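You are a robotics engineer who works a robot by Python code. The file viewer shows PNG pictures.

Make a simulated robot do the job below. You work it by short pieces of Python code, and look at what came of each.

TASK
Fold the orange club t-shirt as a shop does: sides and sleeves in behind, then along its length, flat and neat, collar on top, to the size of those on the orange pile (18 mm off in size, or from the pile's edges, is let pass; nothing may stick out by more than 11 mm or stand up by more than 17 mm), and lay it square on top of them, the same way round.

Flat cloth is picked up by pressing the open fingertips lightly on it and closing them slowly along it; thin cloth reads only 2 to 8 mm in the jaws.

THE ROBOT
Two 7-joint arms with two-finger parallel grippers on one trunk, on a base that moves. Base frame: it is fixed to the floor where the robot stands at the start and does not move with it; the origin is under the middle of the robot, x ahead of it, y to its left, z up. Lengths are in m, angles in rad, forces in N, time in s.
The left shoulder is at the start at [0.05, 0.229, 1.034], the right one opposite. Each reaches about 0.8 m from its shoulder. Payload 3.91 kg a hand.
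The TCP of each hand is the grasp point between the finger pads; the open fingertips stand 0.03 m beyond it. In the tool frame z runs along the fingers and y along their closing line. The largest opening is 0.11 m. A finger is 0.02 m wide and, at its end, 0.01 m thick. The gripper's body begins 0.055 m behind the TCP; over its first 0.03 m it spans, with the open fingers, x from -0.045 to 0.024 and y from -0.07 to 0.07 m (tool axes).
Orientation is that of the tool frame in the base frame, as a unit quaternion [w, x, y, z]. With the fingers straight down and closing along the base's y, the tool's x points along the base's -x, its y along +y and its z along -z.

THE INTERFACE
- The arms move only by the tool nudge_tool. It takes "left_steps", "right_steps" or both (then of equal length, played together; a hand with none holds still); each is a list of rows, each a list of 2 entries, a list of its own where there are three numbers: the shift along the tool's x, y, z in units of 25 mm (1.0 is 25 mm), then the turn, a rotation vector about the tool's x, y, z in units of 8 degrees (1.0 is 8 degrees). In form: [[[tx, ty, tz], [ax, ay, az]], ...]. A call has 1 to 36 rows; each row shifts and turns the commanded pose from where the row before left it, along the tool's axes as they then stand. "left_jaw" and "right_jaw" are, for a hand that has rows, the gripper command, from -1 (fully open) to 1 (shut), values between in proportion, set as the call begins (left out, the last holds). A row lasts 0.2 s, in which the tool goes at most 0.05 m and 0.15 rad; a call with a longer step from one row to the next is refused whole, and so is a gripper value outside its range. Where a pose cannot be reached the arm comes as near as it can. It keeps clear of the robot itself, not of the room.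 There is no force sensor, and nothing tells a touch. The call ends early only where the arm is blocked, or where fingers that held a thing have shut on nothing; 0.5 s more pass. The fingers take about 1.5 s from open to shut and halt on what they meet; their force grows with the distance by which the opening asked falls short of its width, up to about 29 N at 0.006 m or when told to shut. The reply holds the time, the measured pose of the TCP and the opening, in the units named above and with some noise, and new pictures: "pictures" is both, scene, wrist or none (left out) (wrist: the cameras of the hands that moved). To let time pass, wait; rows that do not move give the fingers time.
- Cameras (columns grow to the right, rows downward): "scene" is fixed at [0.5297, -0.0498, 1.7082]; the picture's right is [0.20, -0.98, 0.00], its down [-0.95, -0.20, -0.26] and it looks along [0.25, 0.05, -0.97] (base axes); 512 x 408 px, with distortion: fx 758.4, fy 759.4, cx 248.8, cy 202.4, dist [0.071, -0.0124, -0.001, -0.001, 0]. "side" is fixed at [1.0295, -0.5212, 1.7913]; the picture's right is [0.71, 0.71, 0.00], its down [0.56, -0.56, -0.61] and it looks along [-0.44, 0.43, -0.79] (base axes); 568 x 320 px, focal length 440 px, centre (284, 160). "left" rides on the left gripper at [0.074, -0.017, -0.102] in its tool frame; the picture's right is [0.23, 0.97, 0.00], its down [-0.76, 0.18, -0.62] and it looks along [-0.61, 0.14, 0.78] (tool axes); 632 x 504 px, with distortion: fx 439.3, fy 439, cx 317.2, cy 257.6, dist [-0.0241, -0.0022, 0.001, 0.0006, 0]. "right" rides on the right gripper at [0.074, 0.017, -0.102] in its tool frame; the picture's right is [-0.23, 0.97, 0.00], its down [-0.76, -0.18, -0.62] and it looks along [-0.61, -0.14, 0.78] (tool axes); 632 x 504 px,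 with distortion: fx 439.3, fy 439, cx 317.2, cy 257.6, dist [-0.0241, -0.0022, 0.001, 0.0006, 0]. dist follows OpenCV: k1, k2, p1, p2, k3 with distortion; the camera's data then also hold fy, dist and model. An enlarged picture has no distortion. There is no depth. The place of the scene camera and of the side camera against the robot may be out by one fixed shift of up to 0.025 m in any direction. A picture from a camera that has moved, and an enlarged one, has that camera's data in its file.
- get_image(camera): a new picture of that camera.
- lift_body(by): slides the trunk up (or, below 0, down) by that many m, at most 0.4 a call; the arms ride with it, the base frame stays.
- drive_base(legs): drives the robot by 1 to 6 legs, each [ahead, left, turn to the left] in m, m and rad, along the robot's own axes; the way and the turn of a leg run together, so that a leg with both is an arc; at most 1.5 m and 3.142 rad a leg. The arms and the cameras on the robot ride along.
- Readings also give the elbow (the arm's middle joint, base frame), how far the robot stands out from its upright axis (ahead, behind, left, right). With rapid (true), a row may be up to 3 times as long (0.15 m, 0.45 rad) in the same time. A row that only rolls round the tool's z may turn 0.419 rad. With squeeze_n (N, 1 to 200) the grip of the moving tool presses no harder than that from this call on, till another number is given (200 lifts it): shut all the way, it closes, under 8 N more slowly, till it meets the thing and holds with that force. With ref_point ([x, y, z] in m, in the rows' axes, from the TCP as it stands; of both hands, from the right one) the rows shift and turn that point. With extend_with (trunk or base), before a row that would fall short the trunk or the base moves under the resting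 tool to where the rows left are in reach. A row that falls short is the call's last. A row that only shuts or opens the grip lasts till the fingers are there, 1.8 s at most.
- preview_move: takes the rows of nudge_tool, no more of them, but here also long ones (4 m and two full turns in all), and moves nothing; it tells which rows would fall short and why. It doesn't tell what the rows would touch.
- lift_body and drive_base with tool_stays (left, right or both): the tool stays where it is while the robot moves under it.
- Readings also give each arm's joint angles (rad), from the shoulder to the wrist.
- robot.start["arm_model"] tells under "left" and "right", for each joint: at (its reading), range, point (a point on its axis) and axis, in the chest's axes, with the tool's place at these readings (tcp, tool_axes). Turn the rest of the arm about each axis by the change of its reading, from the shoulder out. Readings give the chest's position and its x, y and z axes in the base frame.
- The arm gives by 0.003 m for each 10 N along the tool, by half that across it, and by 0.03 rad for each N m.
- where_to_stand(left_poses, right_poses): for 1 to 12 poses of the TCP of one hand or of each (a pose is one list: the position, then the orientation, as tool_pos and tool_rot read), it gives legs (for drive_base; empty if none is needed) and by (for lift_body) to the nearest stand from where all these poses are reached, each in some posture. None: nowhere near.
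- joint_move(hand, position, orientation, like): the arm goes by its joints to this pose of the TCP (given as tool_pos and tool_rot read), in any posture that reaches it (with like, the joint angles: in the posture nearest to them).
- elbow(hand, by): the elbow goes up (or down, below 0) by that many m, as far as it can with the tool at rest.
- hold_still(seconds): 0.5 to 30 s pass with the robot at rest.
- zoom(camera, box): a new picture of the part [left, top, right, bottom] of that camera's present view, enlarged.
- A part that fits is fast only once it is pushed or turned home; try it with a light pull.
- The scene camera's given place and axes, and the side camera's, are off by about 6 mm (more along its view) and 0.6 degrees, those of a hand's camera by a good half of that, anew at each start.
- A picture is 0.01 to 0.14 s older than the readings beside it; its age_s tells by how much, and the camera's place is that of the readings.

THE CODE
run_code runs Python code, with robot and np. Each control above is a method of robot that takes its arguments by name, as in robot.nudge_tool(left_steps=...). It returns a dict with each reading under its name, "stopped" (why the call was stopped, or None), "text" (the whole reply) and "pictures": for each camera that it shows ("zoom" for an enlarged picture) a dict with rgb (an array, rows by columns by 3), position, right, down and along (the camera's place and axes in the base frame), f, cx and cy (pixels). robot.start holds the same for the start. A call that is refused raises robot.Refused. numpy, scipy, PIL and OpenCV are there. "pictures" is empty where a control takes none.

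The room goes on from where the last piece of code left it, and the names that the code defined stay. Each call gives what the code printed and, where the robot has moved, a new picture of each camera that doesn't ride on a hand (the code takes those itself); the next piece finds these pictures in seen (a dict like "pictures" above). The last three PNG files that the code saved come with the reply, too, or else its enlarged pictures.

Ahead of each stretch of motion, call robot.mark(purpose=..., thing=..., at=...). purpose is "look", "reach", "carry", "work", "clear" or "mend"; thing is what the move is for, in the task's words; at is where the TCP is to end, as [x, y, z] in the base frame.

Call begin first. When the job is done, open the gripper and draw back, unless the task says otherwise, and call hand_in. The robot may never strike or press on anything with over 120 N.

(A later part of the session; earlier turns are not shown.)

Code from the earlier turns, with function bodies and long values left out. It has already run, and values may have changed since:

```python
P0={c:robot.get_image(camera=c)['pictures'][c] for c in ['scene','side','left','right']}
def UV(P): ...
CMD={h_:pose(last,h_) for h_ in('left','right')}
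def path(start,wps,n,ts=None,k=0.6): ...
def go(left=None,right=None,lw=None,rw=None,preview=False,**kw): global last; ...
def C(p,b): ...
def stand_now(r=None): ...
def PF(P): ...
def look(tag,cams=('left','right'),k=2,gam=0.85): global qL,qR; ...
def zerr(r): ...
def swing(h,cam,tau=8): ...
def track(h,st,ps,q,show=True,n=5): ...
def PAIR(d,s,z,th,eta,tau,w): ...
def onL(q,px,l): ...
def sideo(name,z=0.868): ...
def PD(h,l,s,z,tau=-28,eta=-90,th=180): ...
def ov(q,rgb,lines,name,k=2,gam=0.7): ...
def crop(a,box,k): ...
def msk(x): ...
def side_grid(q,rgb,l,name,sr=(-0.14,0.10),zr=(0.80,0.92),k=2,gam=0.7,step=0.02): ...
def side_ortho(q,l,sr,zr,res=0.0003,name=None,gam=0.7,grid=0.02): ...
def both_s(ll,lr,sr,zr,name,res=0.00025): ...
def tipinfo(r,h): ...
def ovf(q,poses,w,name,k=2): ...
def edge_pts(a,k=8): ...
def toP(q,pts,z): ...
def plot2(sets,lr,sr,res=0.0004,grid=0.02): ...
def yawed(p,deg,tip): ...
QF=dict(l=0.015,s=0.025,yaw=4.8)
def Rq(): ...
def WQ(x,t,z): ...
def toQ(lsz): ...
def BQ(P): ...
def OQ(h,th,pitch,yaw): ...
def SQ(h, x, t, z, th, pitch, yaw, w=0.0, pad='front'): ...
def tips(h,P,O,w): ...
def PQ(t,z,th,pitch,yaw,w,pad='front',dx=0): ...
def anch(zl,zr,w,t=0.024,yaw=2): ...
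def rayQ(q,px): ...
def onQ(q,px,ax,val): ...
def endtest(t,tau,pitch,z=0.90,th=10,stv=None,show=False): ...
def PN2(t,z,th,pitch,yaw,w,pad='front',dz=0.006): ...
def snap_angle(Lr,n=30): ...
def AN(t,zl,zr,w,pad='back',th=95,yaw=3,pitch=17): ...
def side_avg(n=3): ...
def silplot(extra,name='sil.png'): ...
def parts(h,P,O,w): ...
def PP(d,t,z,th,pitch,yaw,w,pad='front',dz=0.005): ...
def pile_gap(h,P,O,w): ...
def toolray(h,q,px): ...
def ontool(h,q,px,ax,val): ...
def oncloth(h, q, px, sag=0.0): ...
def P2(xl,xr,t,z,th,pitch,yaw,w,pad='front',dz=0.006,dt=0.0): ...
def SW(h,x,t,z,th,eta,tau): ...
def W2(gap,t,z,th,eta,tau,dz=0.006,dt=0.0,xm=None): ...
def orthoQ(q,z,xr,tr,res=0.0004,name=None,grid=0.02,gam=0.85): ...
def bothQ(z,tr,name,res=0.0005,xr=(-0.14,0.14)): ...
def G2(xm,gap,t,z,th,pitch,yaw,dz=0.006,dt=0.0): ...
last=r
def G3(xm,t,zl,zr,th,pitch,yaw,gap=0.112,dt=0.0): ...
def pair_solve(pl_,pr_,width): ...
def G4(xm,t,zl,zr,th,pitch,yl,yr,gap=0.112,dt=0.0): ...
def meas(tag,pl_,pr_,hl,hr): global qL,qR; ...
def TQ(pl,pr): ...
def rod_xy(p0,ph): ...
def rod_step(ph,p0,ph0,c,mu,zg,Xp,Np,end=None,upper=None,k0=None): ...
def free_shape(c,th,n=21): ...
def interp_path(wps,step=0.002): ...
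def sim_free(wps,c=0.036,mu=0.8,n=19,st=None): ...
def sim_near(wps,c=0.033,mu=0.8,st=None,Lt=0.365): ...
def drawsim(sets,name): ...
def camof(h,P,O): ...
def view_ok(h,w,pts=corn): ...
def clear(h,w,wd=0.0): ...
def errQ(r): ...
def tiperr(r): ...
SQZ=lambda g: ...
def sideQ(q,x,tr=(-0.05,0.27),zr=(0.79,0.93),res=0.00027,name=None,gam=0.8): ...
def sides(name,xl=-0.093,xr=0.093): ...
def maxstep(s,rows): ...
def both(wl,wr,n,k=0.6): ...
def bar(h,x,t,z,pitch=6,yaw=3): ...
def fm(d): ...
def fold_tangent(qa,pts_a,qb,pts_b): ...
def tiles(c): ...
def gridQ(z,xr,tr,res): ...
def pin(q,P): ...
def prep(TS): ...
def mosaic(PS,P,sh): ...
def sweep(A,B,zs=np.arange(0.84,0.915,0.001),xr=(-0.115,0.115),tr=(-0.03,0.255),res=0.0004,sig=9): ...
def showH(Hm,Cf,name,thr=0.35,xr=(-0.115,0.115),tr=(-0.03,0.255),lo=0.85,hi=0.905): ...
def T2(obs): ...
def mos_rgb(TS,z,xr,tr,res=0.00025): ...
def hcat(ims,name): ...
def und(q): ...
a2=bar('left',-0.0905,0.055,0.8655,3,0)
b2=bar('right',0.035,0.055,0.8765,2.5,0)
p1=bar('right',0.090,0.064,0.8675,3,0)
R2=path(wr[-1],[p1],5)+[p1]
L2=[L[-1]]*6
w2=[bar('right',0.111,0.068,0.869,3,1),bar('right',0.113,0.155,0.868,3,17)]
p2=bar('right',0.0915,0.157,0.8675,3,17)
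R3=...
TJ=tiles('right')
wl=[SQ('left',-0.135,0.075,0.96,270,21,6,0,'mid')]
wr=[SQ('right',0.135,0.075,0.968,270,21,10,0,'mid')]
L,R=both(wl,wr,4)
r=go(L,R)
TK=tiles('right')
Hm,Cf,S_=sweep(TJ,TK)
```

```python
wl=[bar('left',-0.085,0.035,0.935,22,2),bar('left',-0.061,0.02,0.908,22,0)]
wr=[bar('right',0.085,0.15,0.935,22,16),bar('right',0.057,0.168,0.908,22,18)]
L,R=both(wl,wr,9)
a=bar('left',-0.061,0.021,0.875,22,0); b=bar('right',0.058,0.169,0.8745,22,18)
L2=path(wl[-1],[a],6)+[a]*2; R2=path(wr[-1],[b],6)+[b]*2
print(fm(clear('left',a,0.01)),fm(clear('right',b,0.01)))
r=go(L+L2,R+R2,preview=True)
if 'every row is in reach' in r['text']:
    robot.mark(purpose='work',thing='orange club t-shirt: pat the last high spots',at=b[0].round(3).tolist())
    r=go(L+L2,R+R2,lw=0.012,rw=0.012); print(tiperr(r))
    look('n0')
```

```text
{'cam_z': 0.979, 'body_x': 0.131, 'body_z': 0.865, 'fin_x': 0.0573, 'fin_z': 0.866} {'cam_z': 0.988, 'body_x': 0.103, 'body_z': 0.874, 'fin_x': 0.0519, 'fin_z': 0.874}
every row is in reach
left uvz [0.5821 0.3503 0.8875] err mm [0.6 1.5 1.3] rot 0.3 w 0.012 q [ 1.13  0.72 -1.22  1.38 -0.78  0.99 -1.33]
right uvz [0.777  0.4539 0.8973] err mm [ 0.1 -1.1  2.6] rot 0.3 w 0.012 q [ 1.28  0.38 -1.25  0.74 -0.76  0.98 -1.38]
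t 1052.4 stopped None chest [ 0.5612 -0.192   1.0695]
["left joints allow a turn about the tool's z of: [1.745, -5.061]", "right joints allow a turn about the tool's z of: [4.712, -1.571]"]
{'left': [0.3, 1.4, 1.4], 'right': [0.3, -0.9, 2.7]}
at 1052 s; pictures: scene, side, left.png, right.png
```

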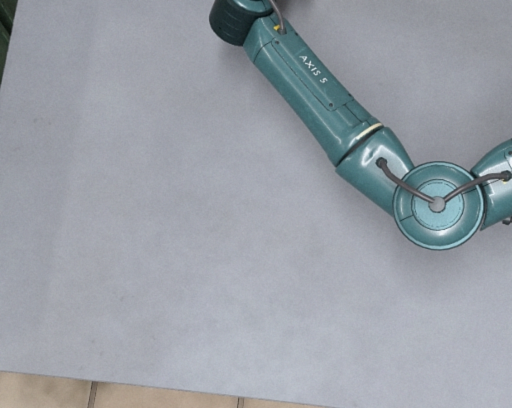

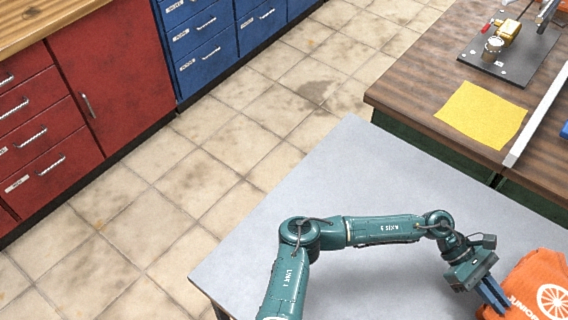

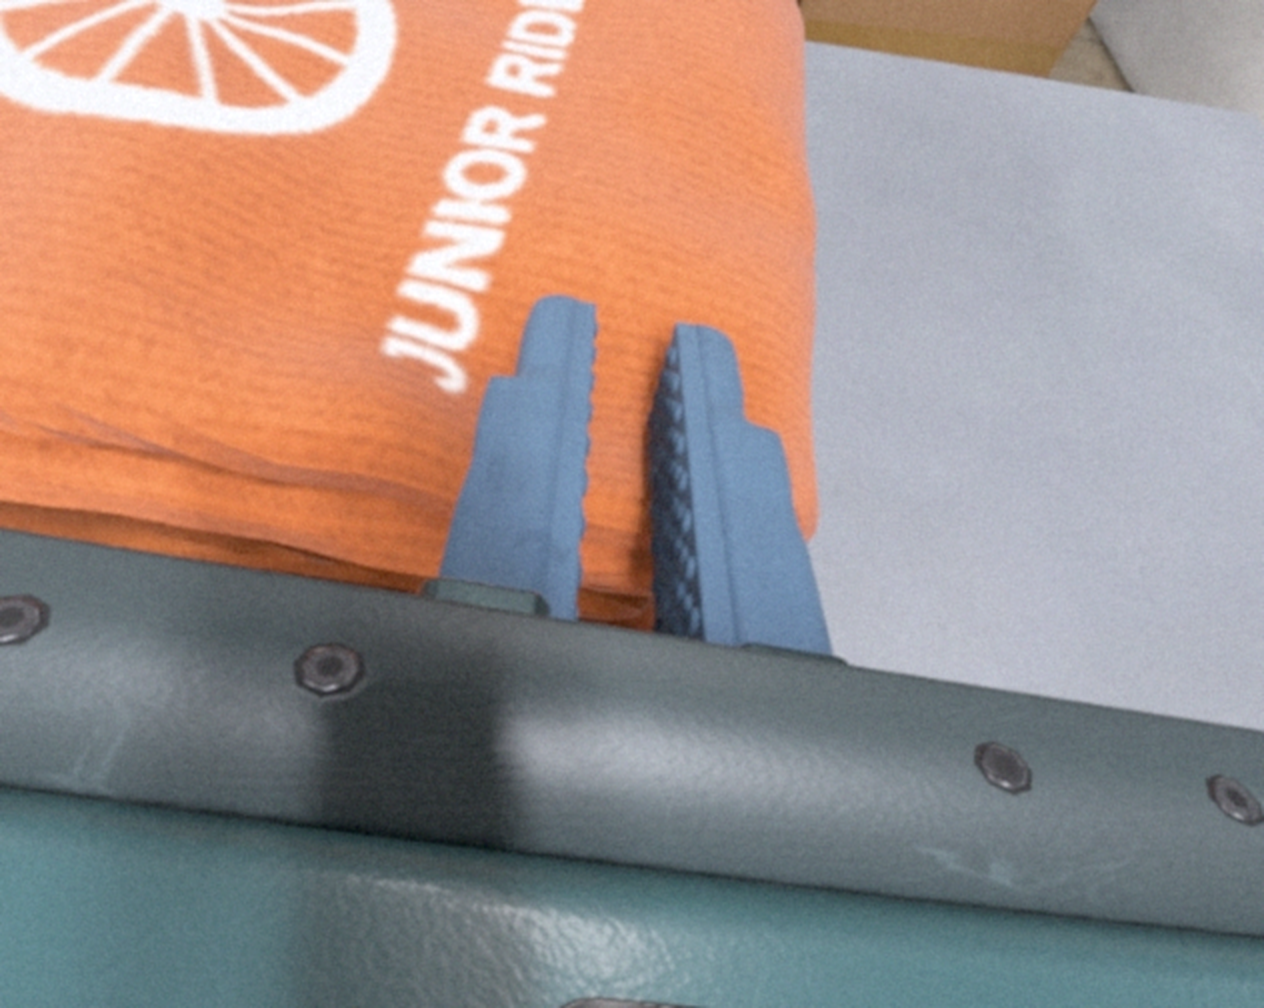

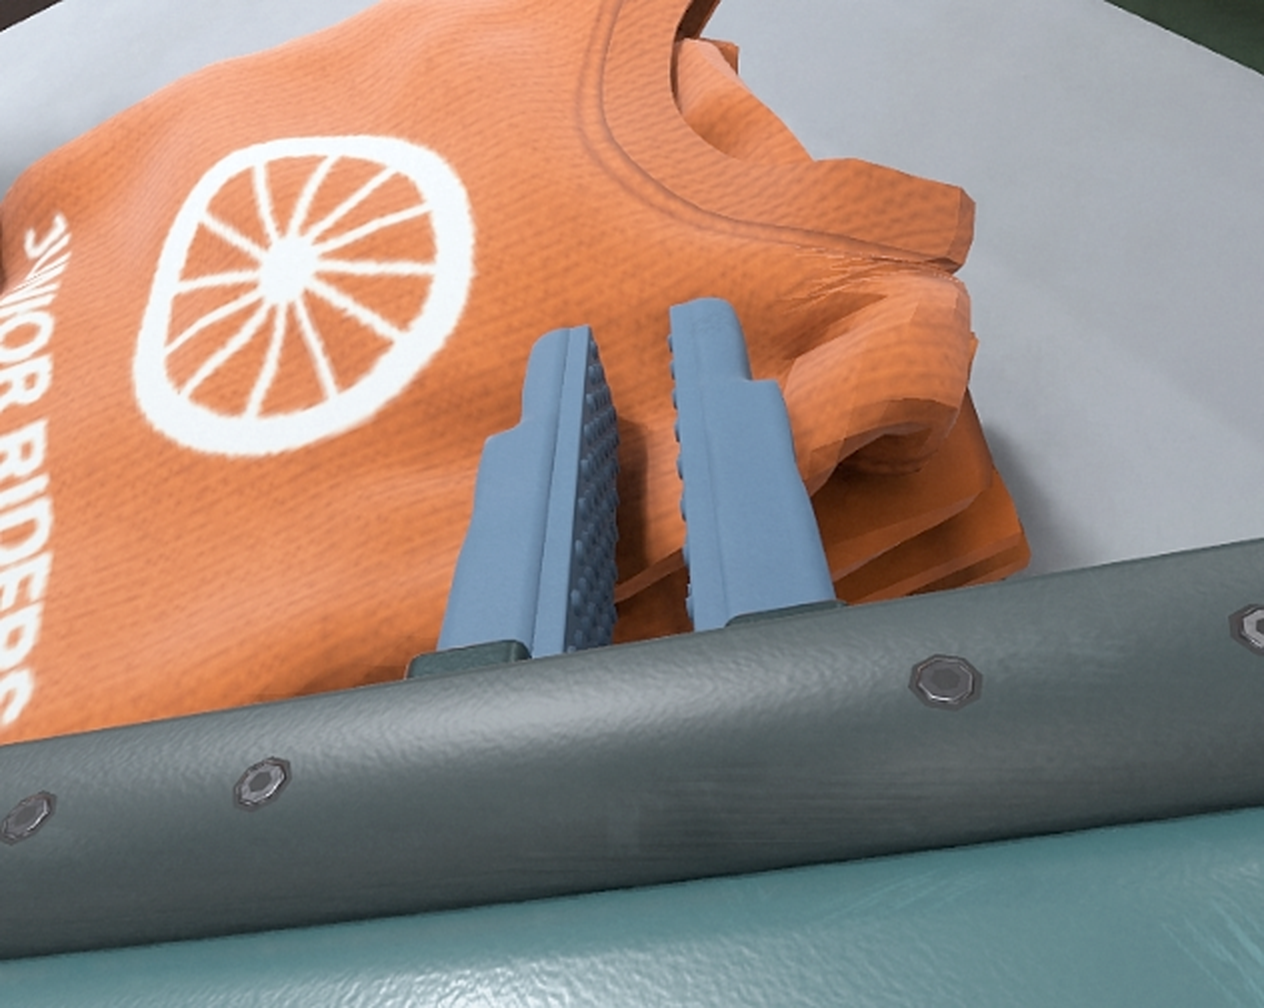

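```python
a=bar('left',-0.061,0.021,0.873,22,0); b=bar('right',0.058,0.169,0.874,22,18)
wl=[bar('left',-0.062,0.022,0.905,22,0),SQ('left',-0.135,0.075,0.96,270,21,6,0,'mid')]
wr=[bar('right',0.059,0.169,0.905,22,18),SQ('right',0.135,0.118,0.968,270,21,10,0,'mid')]
L=[a]*4+path(a,wl,9); R=[b]*4+path(b,wr,9)
robot.mark(purpose='clear',thing='orange club t-shirt',at=wr[-1][0].round(3).tolist())
r=go(L,R); r_=r
look('n1',cams=()); TJ=tiles('right'); TJl=tiles('left')
wl=[SQ('left',-0.135,0.118,0.96,270,21,6,0,'mid')]; wr=[SQ('right',0.135,0.075,0.968,270,21,10,0,'mid')]
robot.mark(purpose='look',thing='orange club t-shirt: size and flatness',at=wr[-1][0].round(3).tolist())
L,R=both(wl,wr,4); r=go(L,R); look('n2',cams=()); TK=tiles('right'); TKl=tiles('left')
Hm,Cf,S_=sweep(TJ,TK); showH(Hm,Cf,'h.png')
Hl,Cl,_=sweep(TJl,TKl,sig=12); showH(Hl,Cl,'hl.png',thr=0.25)
hcat([orthoQ(C(P0['right'+tg],'right'),0.876,(0.05,0.125),(-0.03,0.24),0.00027,grid=0.01) for tg in('m1','n1','m2','n2')],'o1.png')
```

```text
left uvz [0.518  0.4147 0.9717] err mm [0.2 2.4 0.9] rot 0.3 w 0.012 q [ 1.27  0.76 -1.14  1.2  -0.74  1.17 -1.26]
right uvz [0.8455 0.3936 0.979 ] err mm [ 0.2 -1.   0.2] rot 0.2 w 0.012 q [ 1.38  0.63 -1.24  0.93 -0.68  1.22 -1.33]
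t 1055.5 stopped None chest [ 0.5612 -0.1912  1.0692]
["left joints allow a turn about the tool's z of: [1.92, -4.887]", "right joints allow a turn about the tool's z of: [4.712, -1.745]"]
left uvz [0.5256 0.4565 0.9707] err mm [ 0.2  1.9 -0.1] rot 0.4 w 0.012 q [ 1.34  0.6  -1.14  0.88 -0.76  1.29 -1.34]
right uvz [0.8373 0.3514 0.9791] err mm [-0.3 -0.8  0.3] rot 0.2 w 0.012 q [ 1.33  0.79 -1.23  1.23 -0.69  1.1  -1.25]
t 1056.6 stopped None chest [ 0.5613 -0.1913  1.0692]
["left joints allow a turn about the tool's z of: [1.745, -4.712]", "right joints allow a turn about the tool's z of: [4.887, -1.92]"]
at 1057 s; pictures: scene, side, h.png, hl.png, o1.png
```

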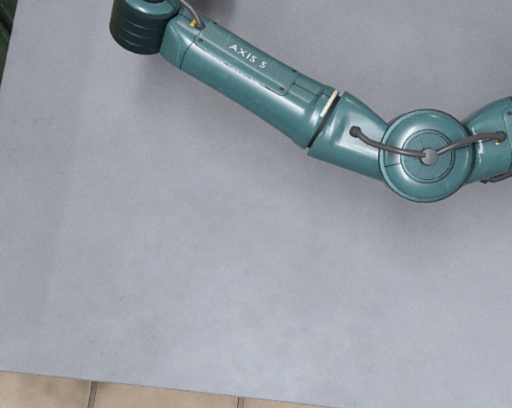

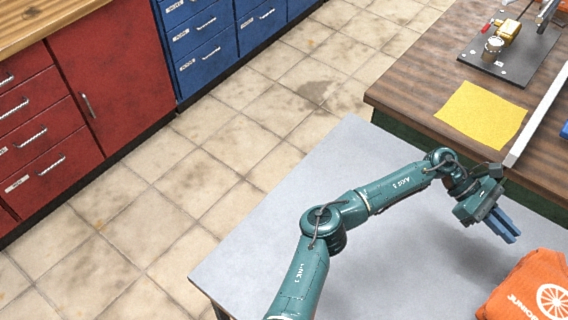

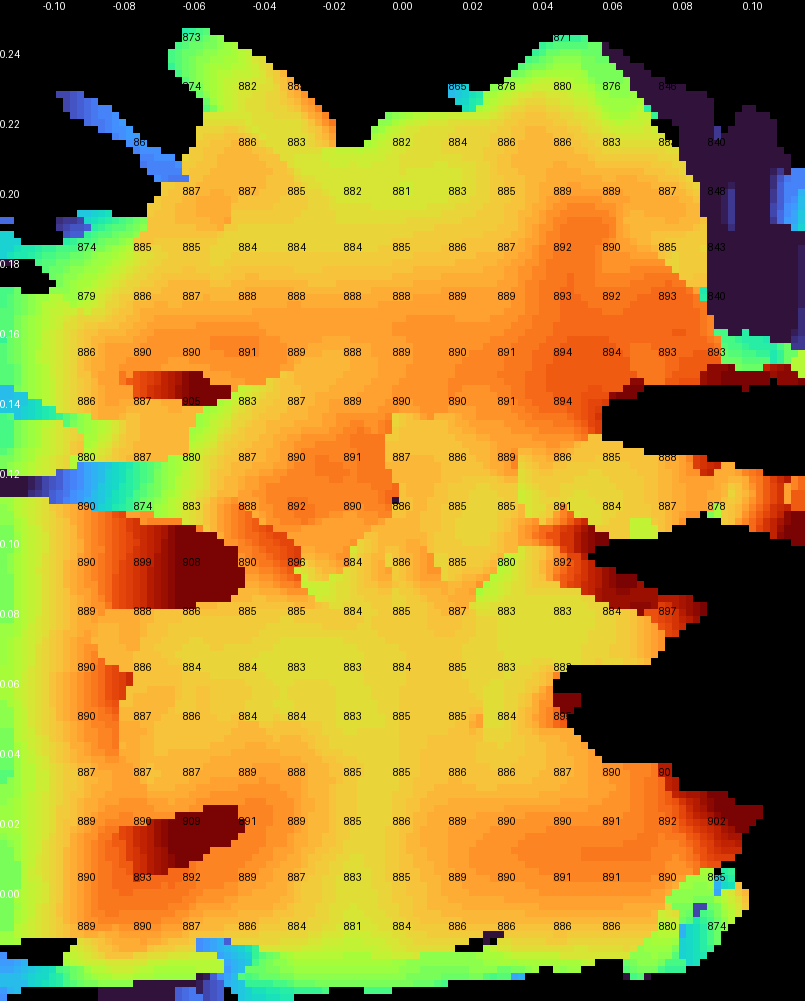

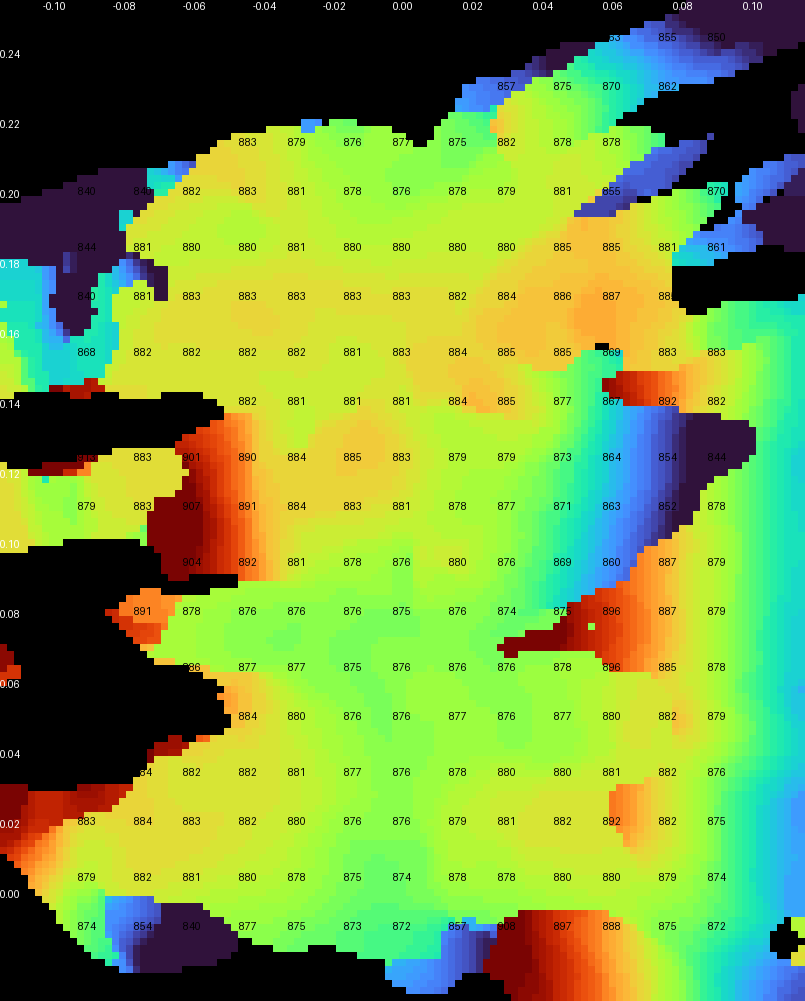

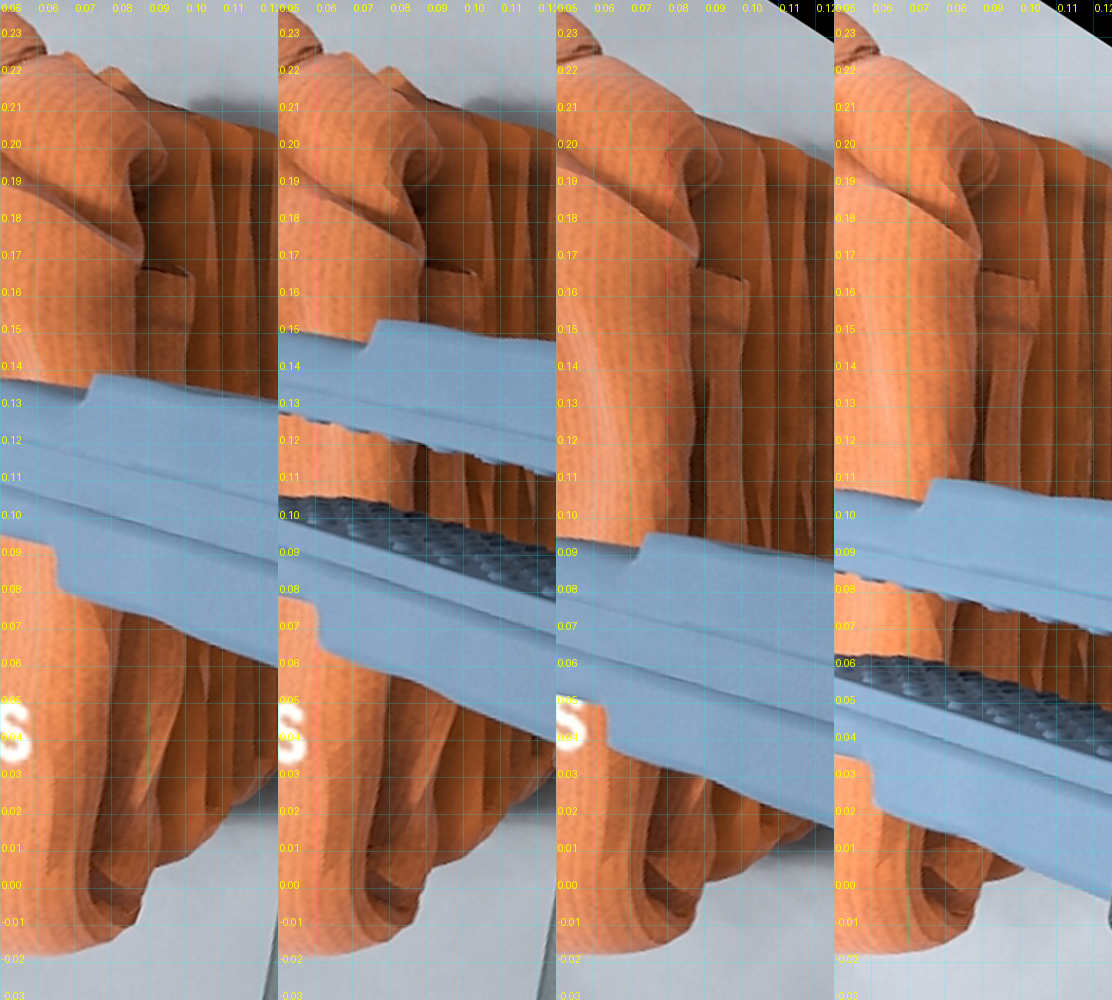

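```python
wl=[SQ('left',-0.19,0.085,1.04,270,21,6,0,'mid')]; wr=[SQ('right',0.18,0.075,1.048,270,21,10,0,'mid')]
st=stand_now()
for h,p in(('left',wl),('right',wr)): track(h,st,[CMD[h]]+p,np.array(last[h+'_joint angles']))
L,R=both(wl,wr,8); r=go(L,R,preview=True)
if 'every row is in reach' in r['text']:
    robot.mark(purpose='clear',thing='orange club t-shirt',at=wr[-1][0].round(3).tolist())
    r=go(L,R,lw=0.11,rw=0.11); look('z0'); bothQ(0.882,(-0.05,0.28),'o1.png',res=0.0004,xr=(-0.13,0.13))
```

```text
0.0 [ 1.43  0.78 -1.1   1.05 -0.73  1.37 -1.2 ] elb [0.19 0.17 1.05]
     0.0 [ 1.48  0.82 -1.2   1.13 -0.67  1.28 -1.17] elb [ 1.05 -0.01  1.06]
every row is in reach
left uvz [0.466  0.4338 1.0509] err mm [0.6 1.8 0.1] rot 0.1 w 0.1099 q [ 1.45  0.78 -1.13  1.04 -0.71  1.37 -1.21]
right uvz [0.8817 0.3437 1.0593] err mm [-0.2 -0.5  0.5] rot 0.1 w 0.1097 q [ 1.5   0.83 -1.23  1.13 -0.65  1.27 -1.18]
t 1058.7 stopped None chest [ 0.5615 -0.1912  1.0683]
["left joints allow a turn about the tool's z of: [1.92, -4.538]", "right joints allow a turn about the tool's z of: [4.712, -1.92]"]
at 1059 s; pictures: scene, side, left.png, right.png, o1.png
```

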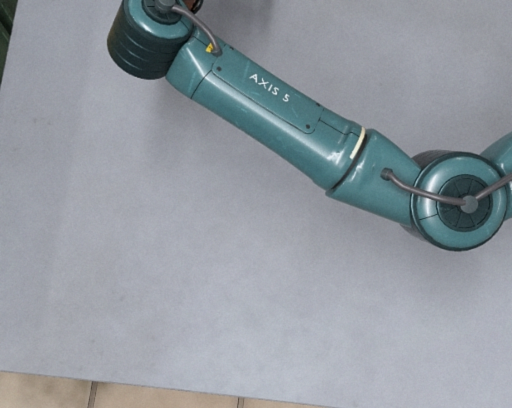

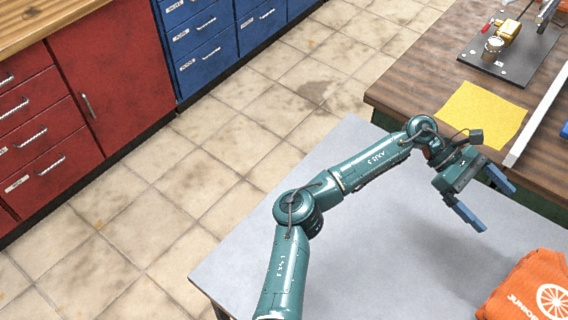

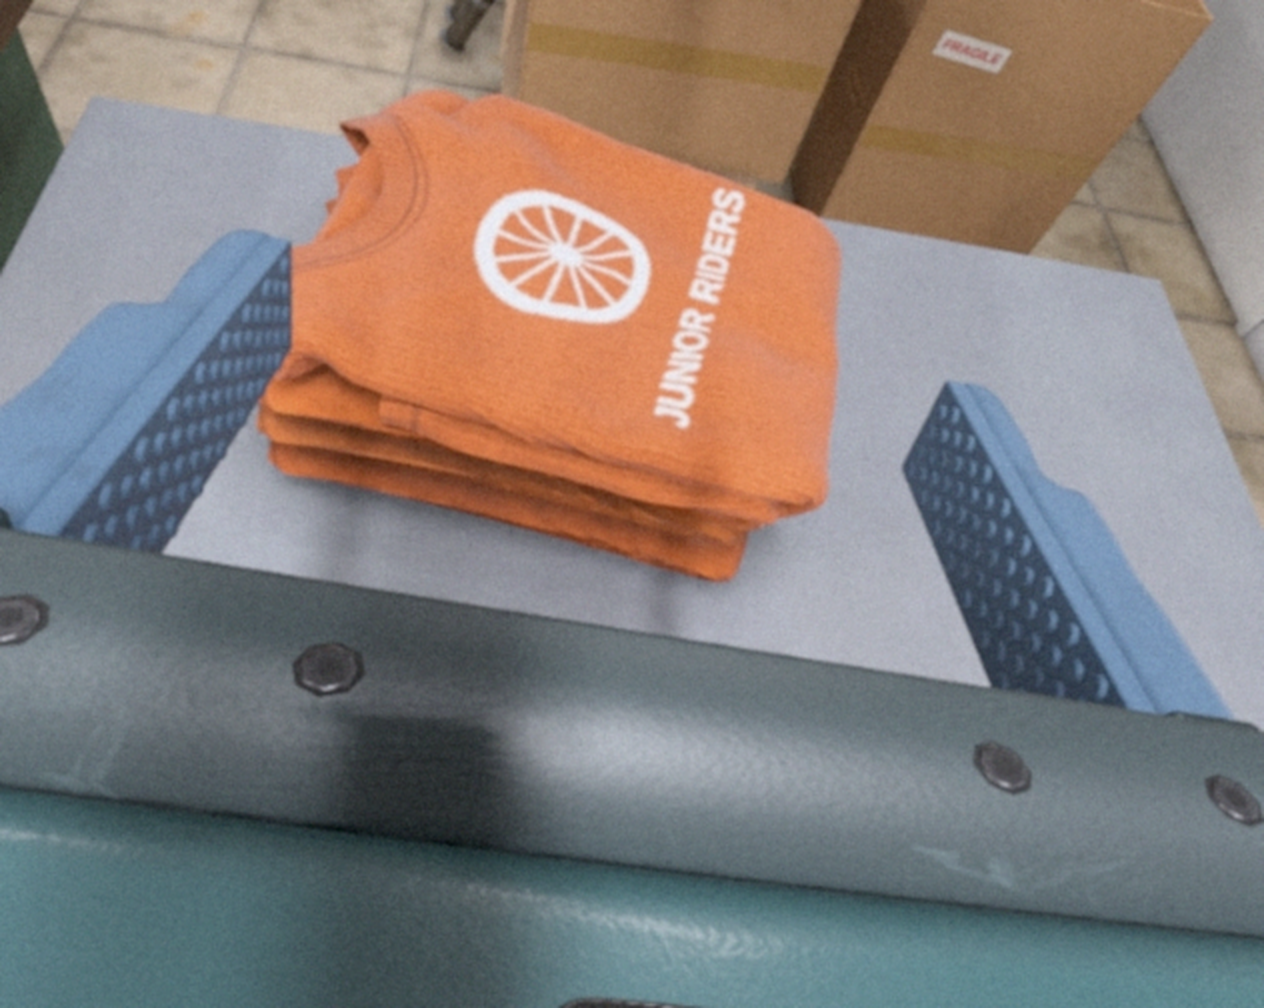

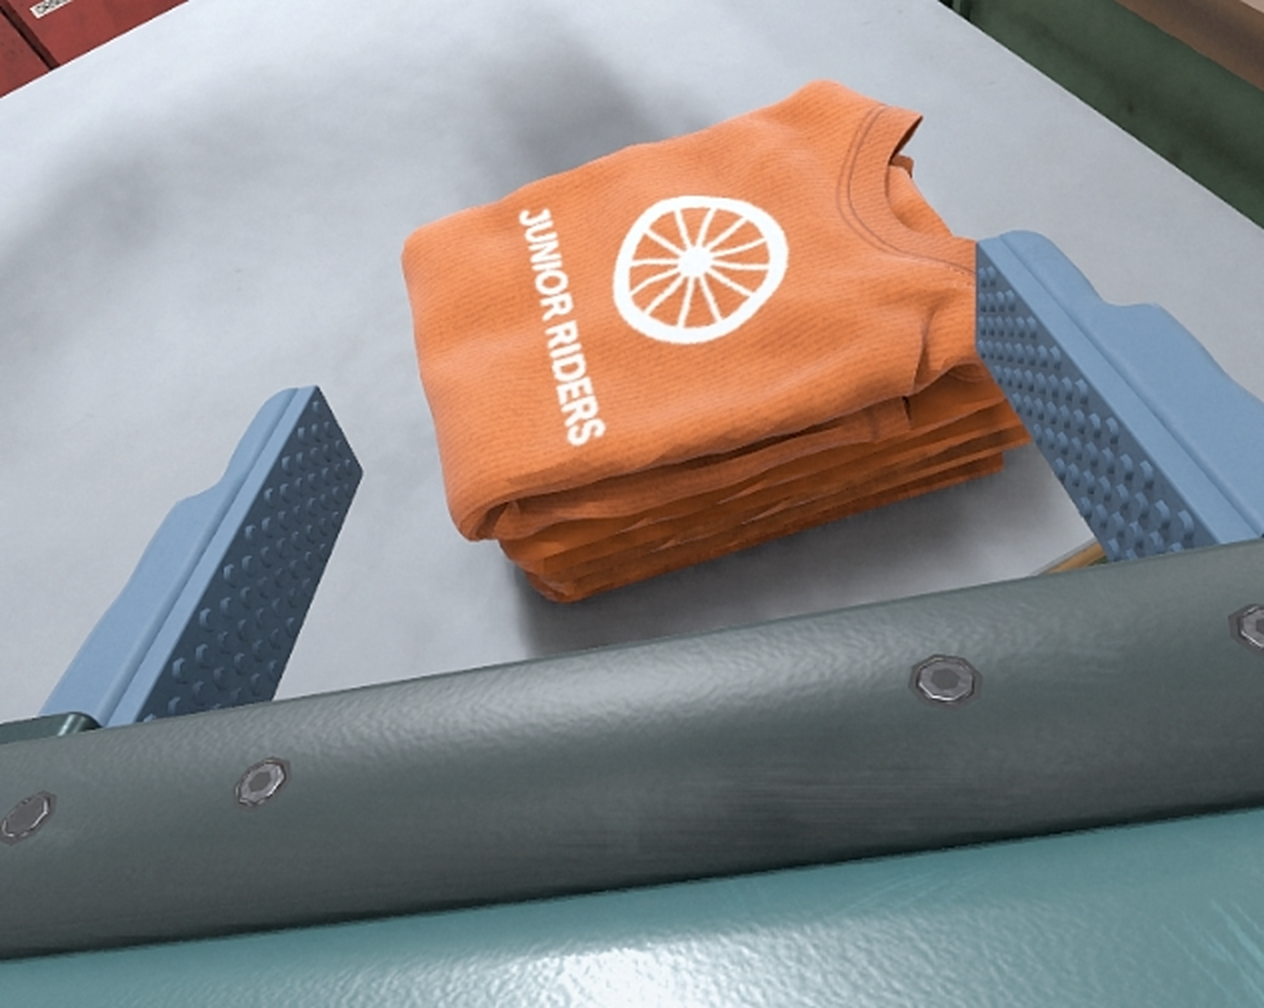

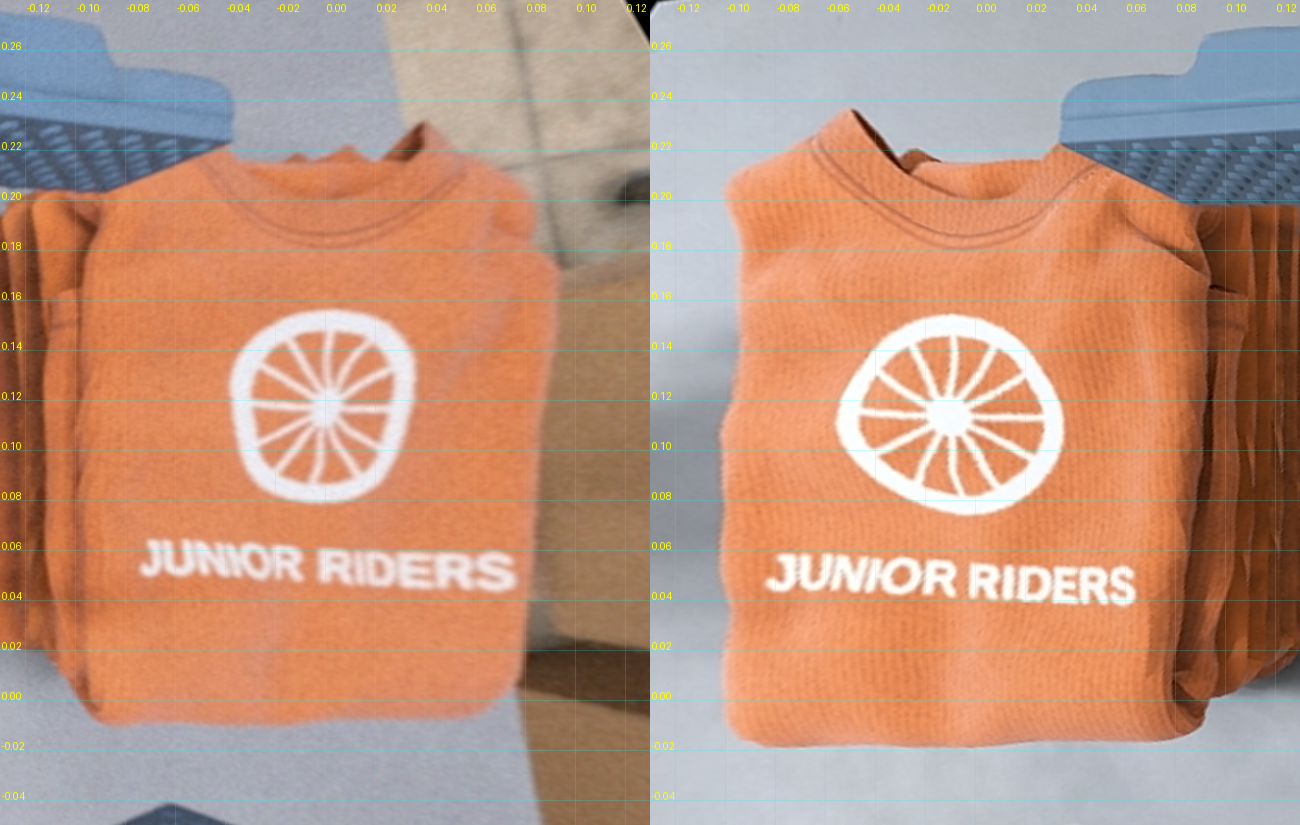

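```python
silplot([(side_avg(2),'red')])
print(TQ((342,124),(1,1)) if False else '', QF, np.round(PF(UV(WQ(0,0.11,0.8)))[:2]-np.array([-0.003,0.112]),4))
```

```text
{'l': -0.01, 's': 0.014, 'yaw': -2.0} [-0.0032  0.0119]
at 1059 s; pictures: sil.png
```

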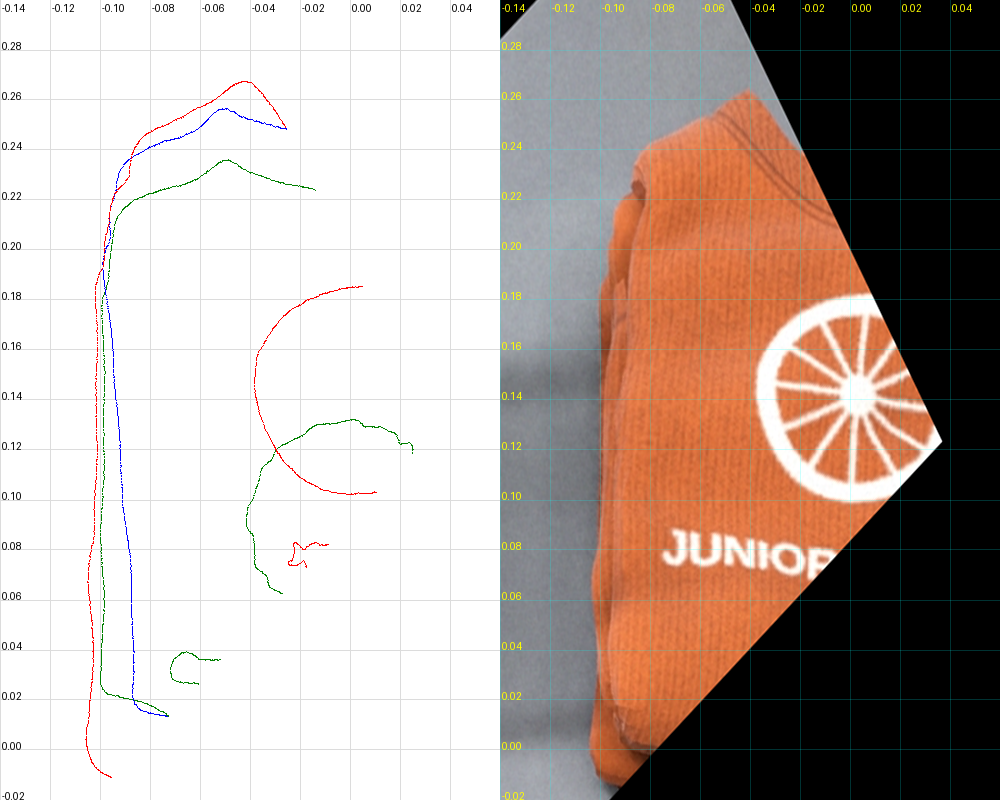

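Request:
hand_in()

```text
Handed in.
```

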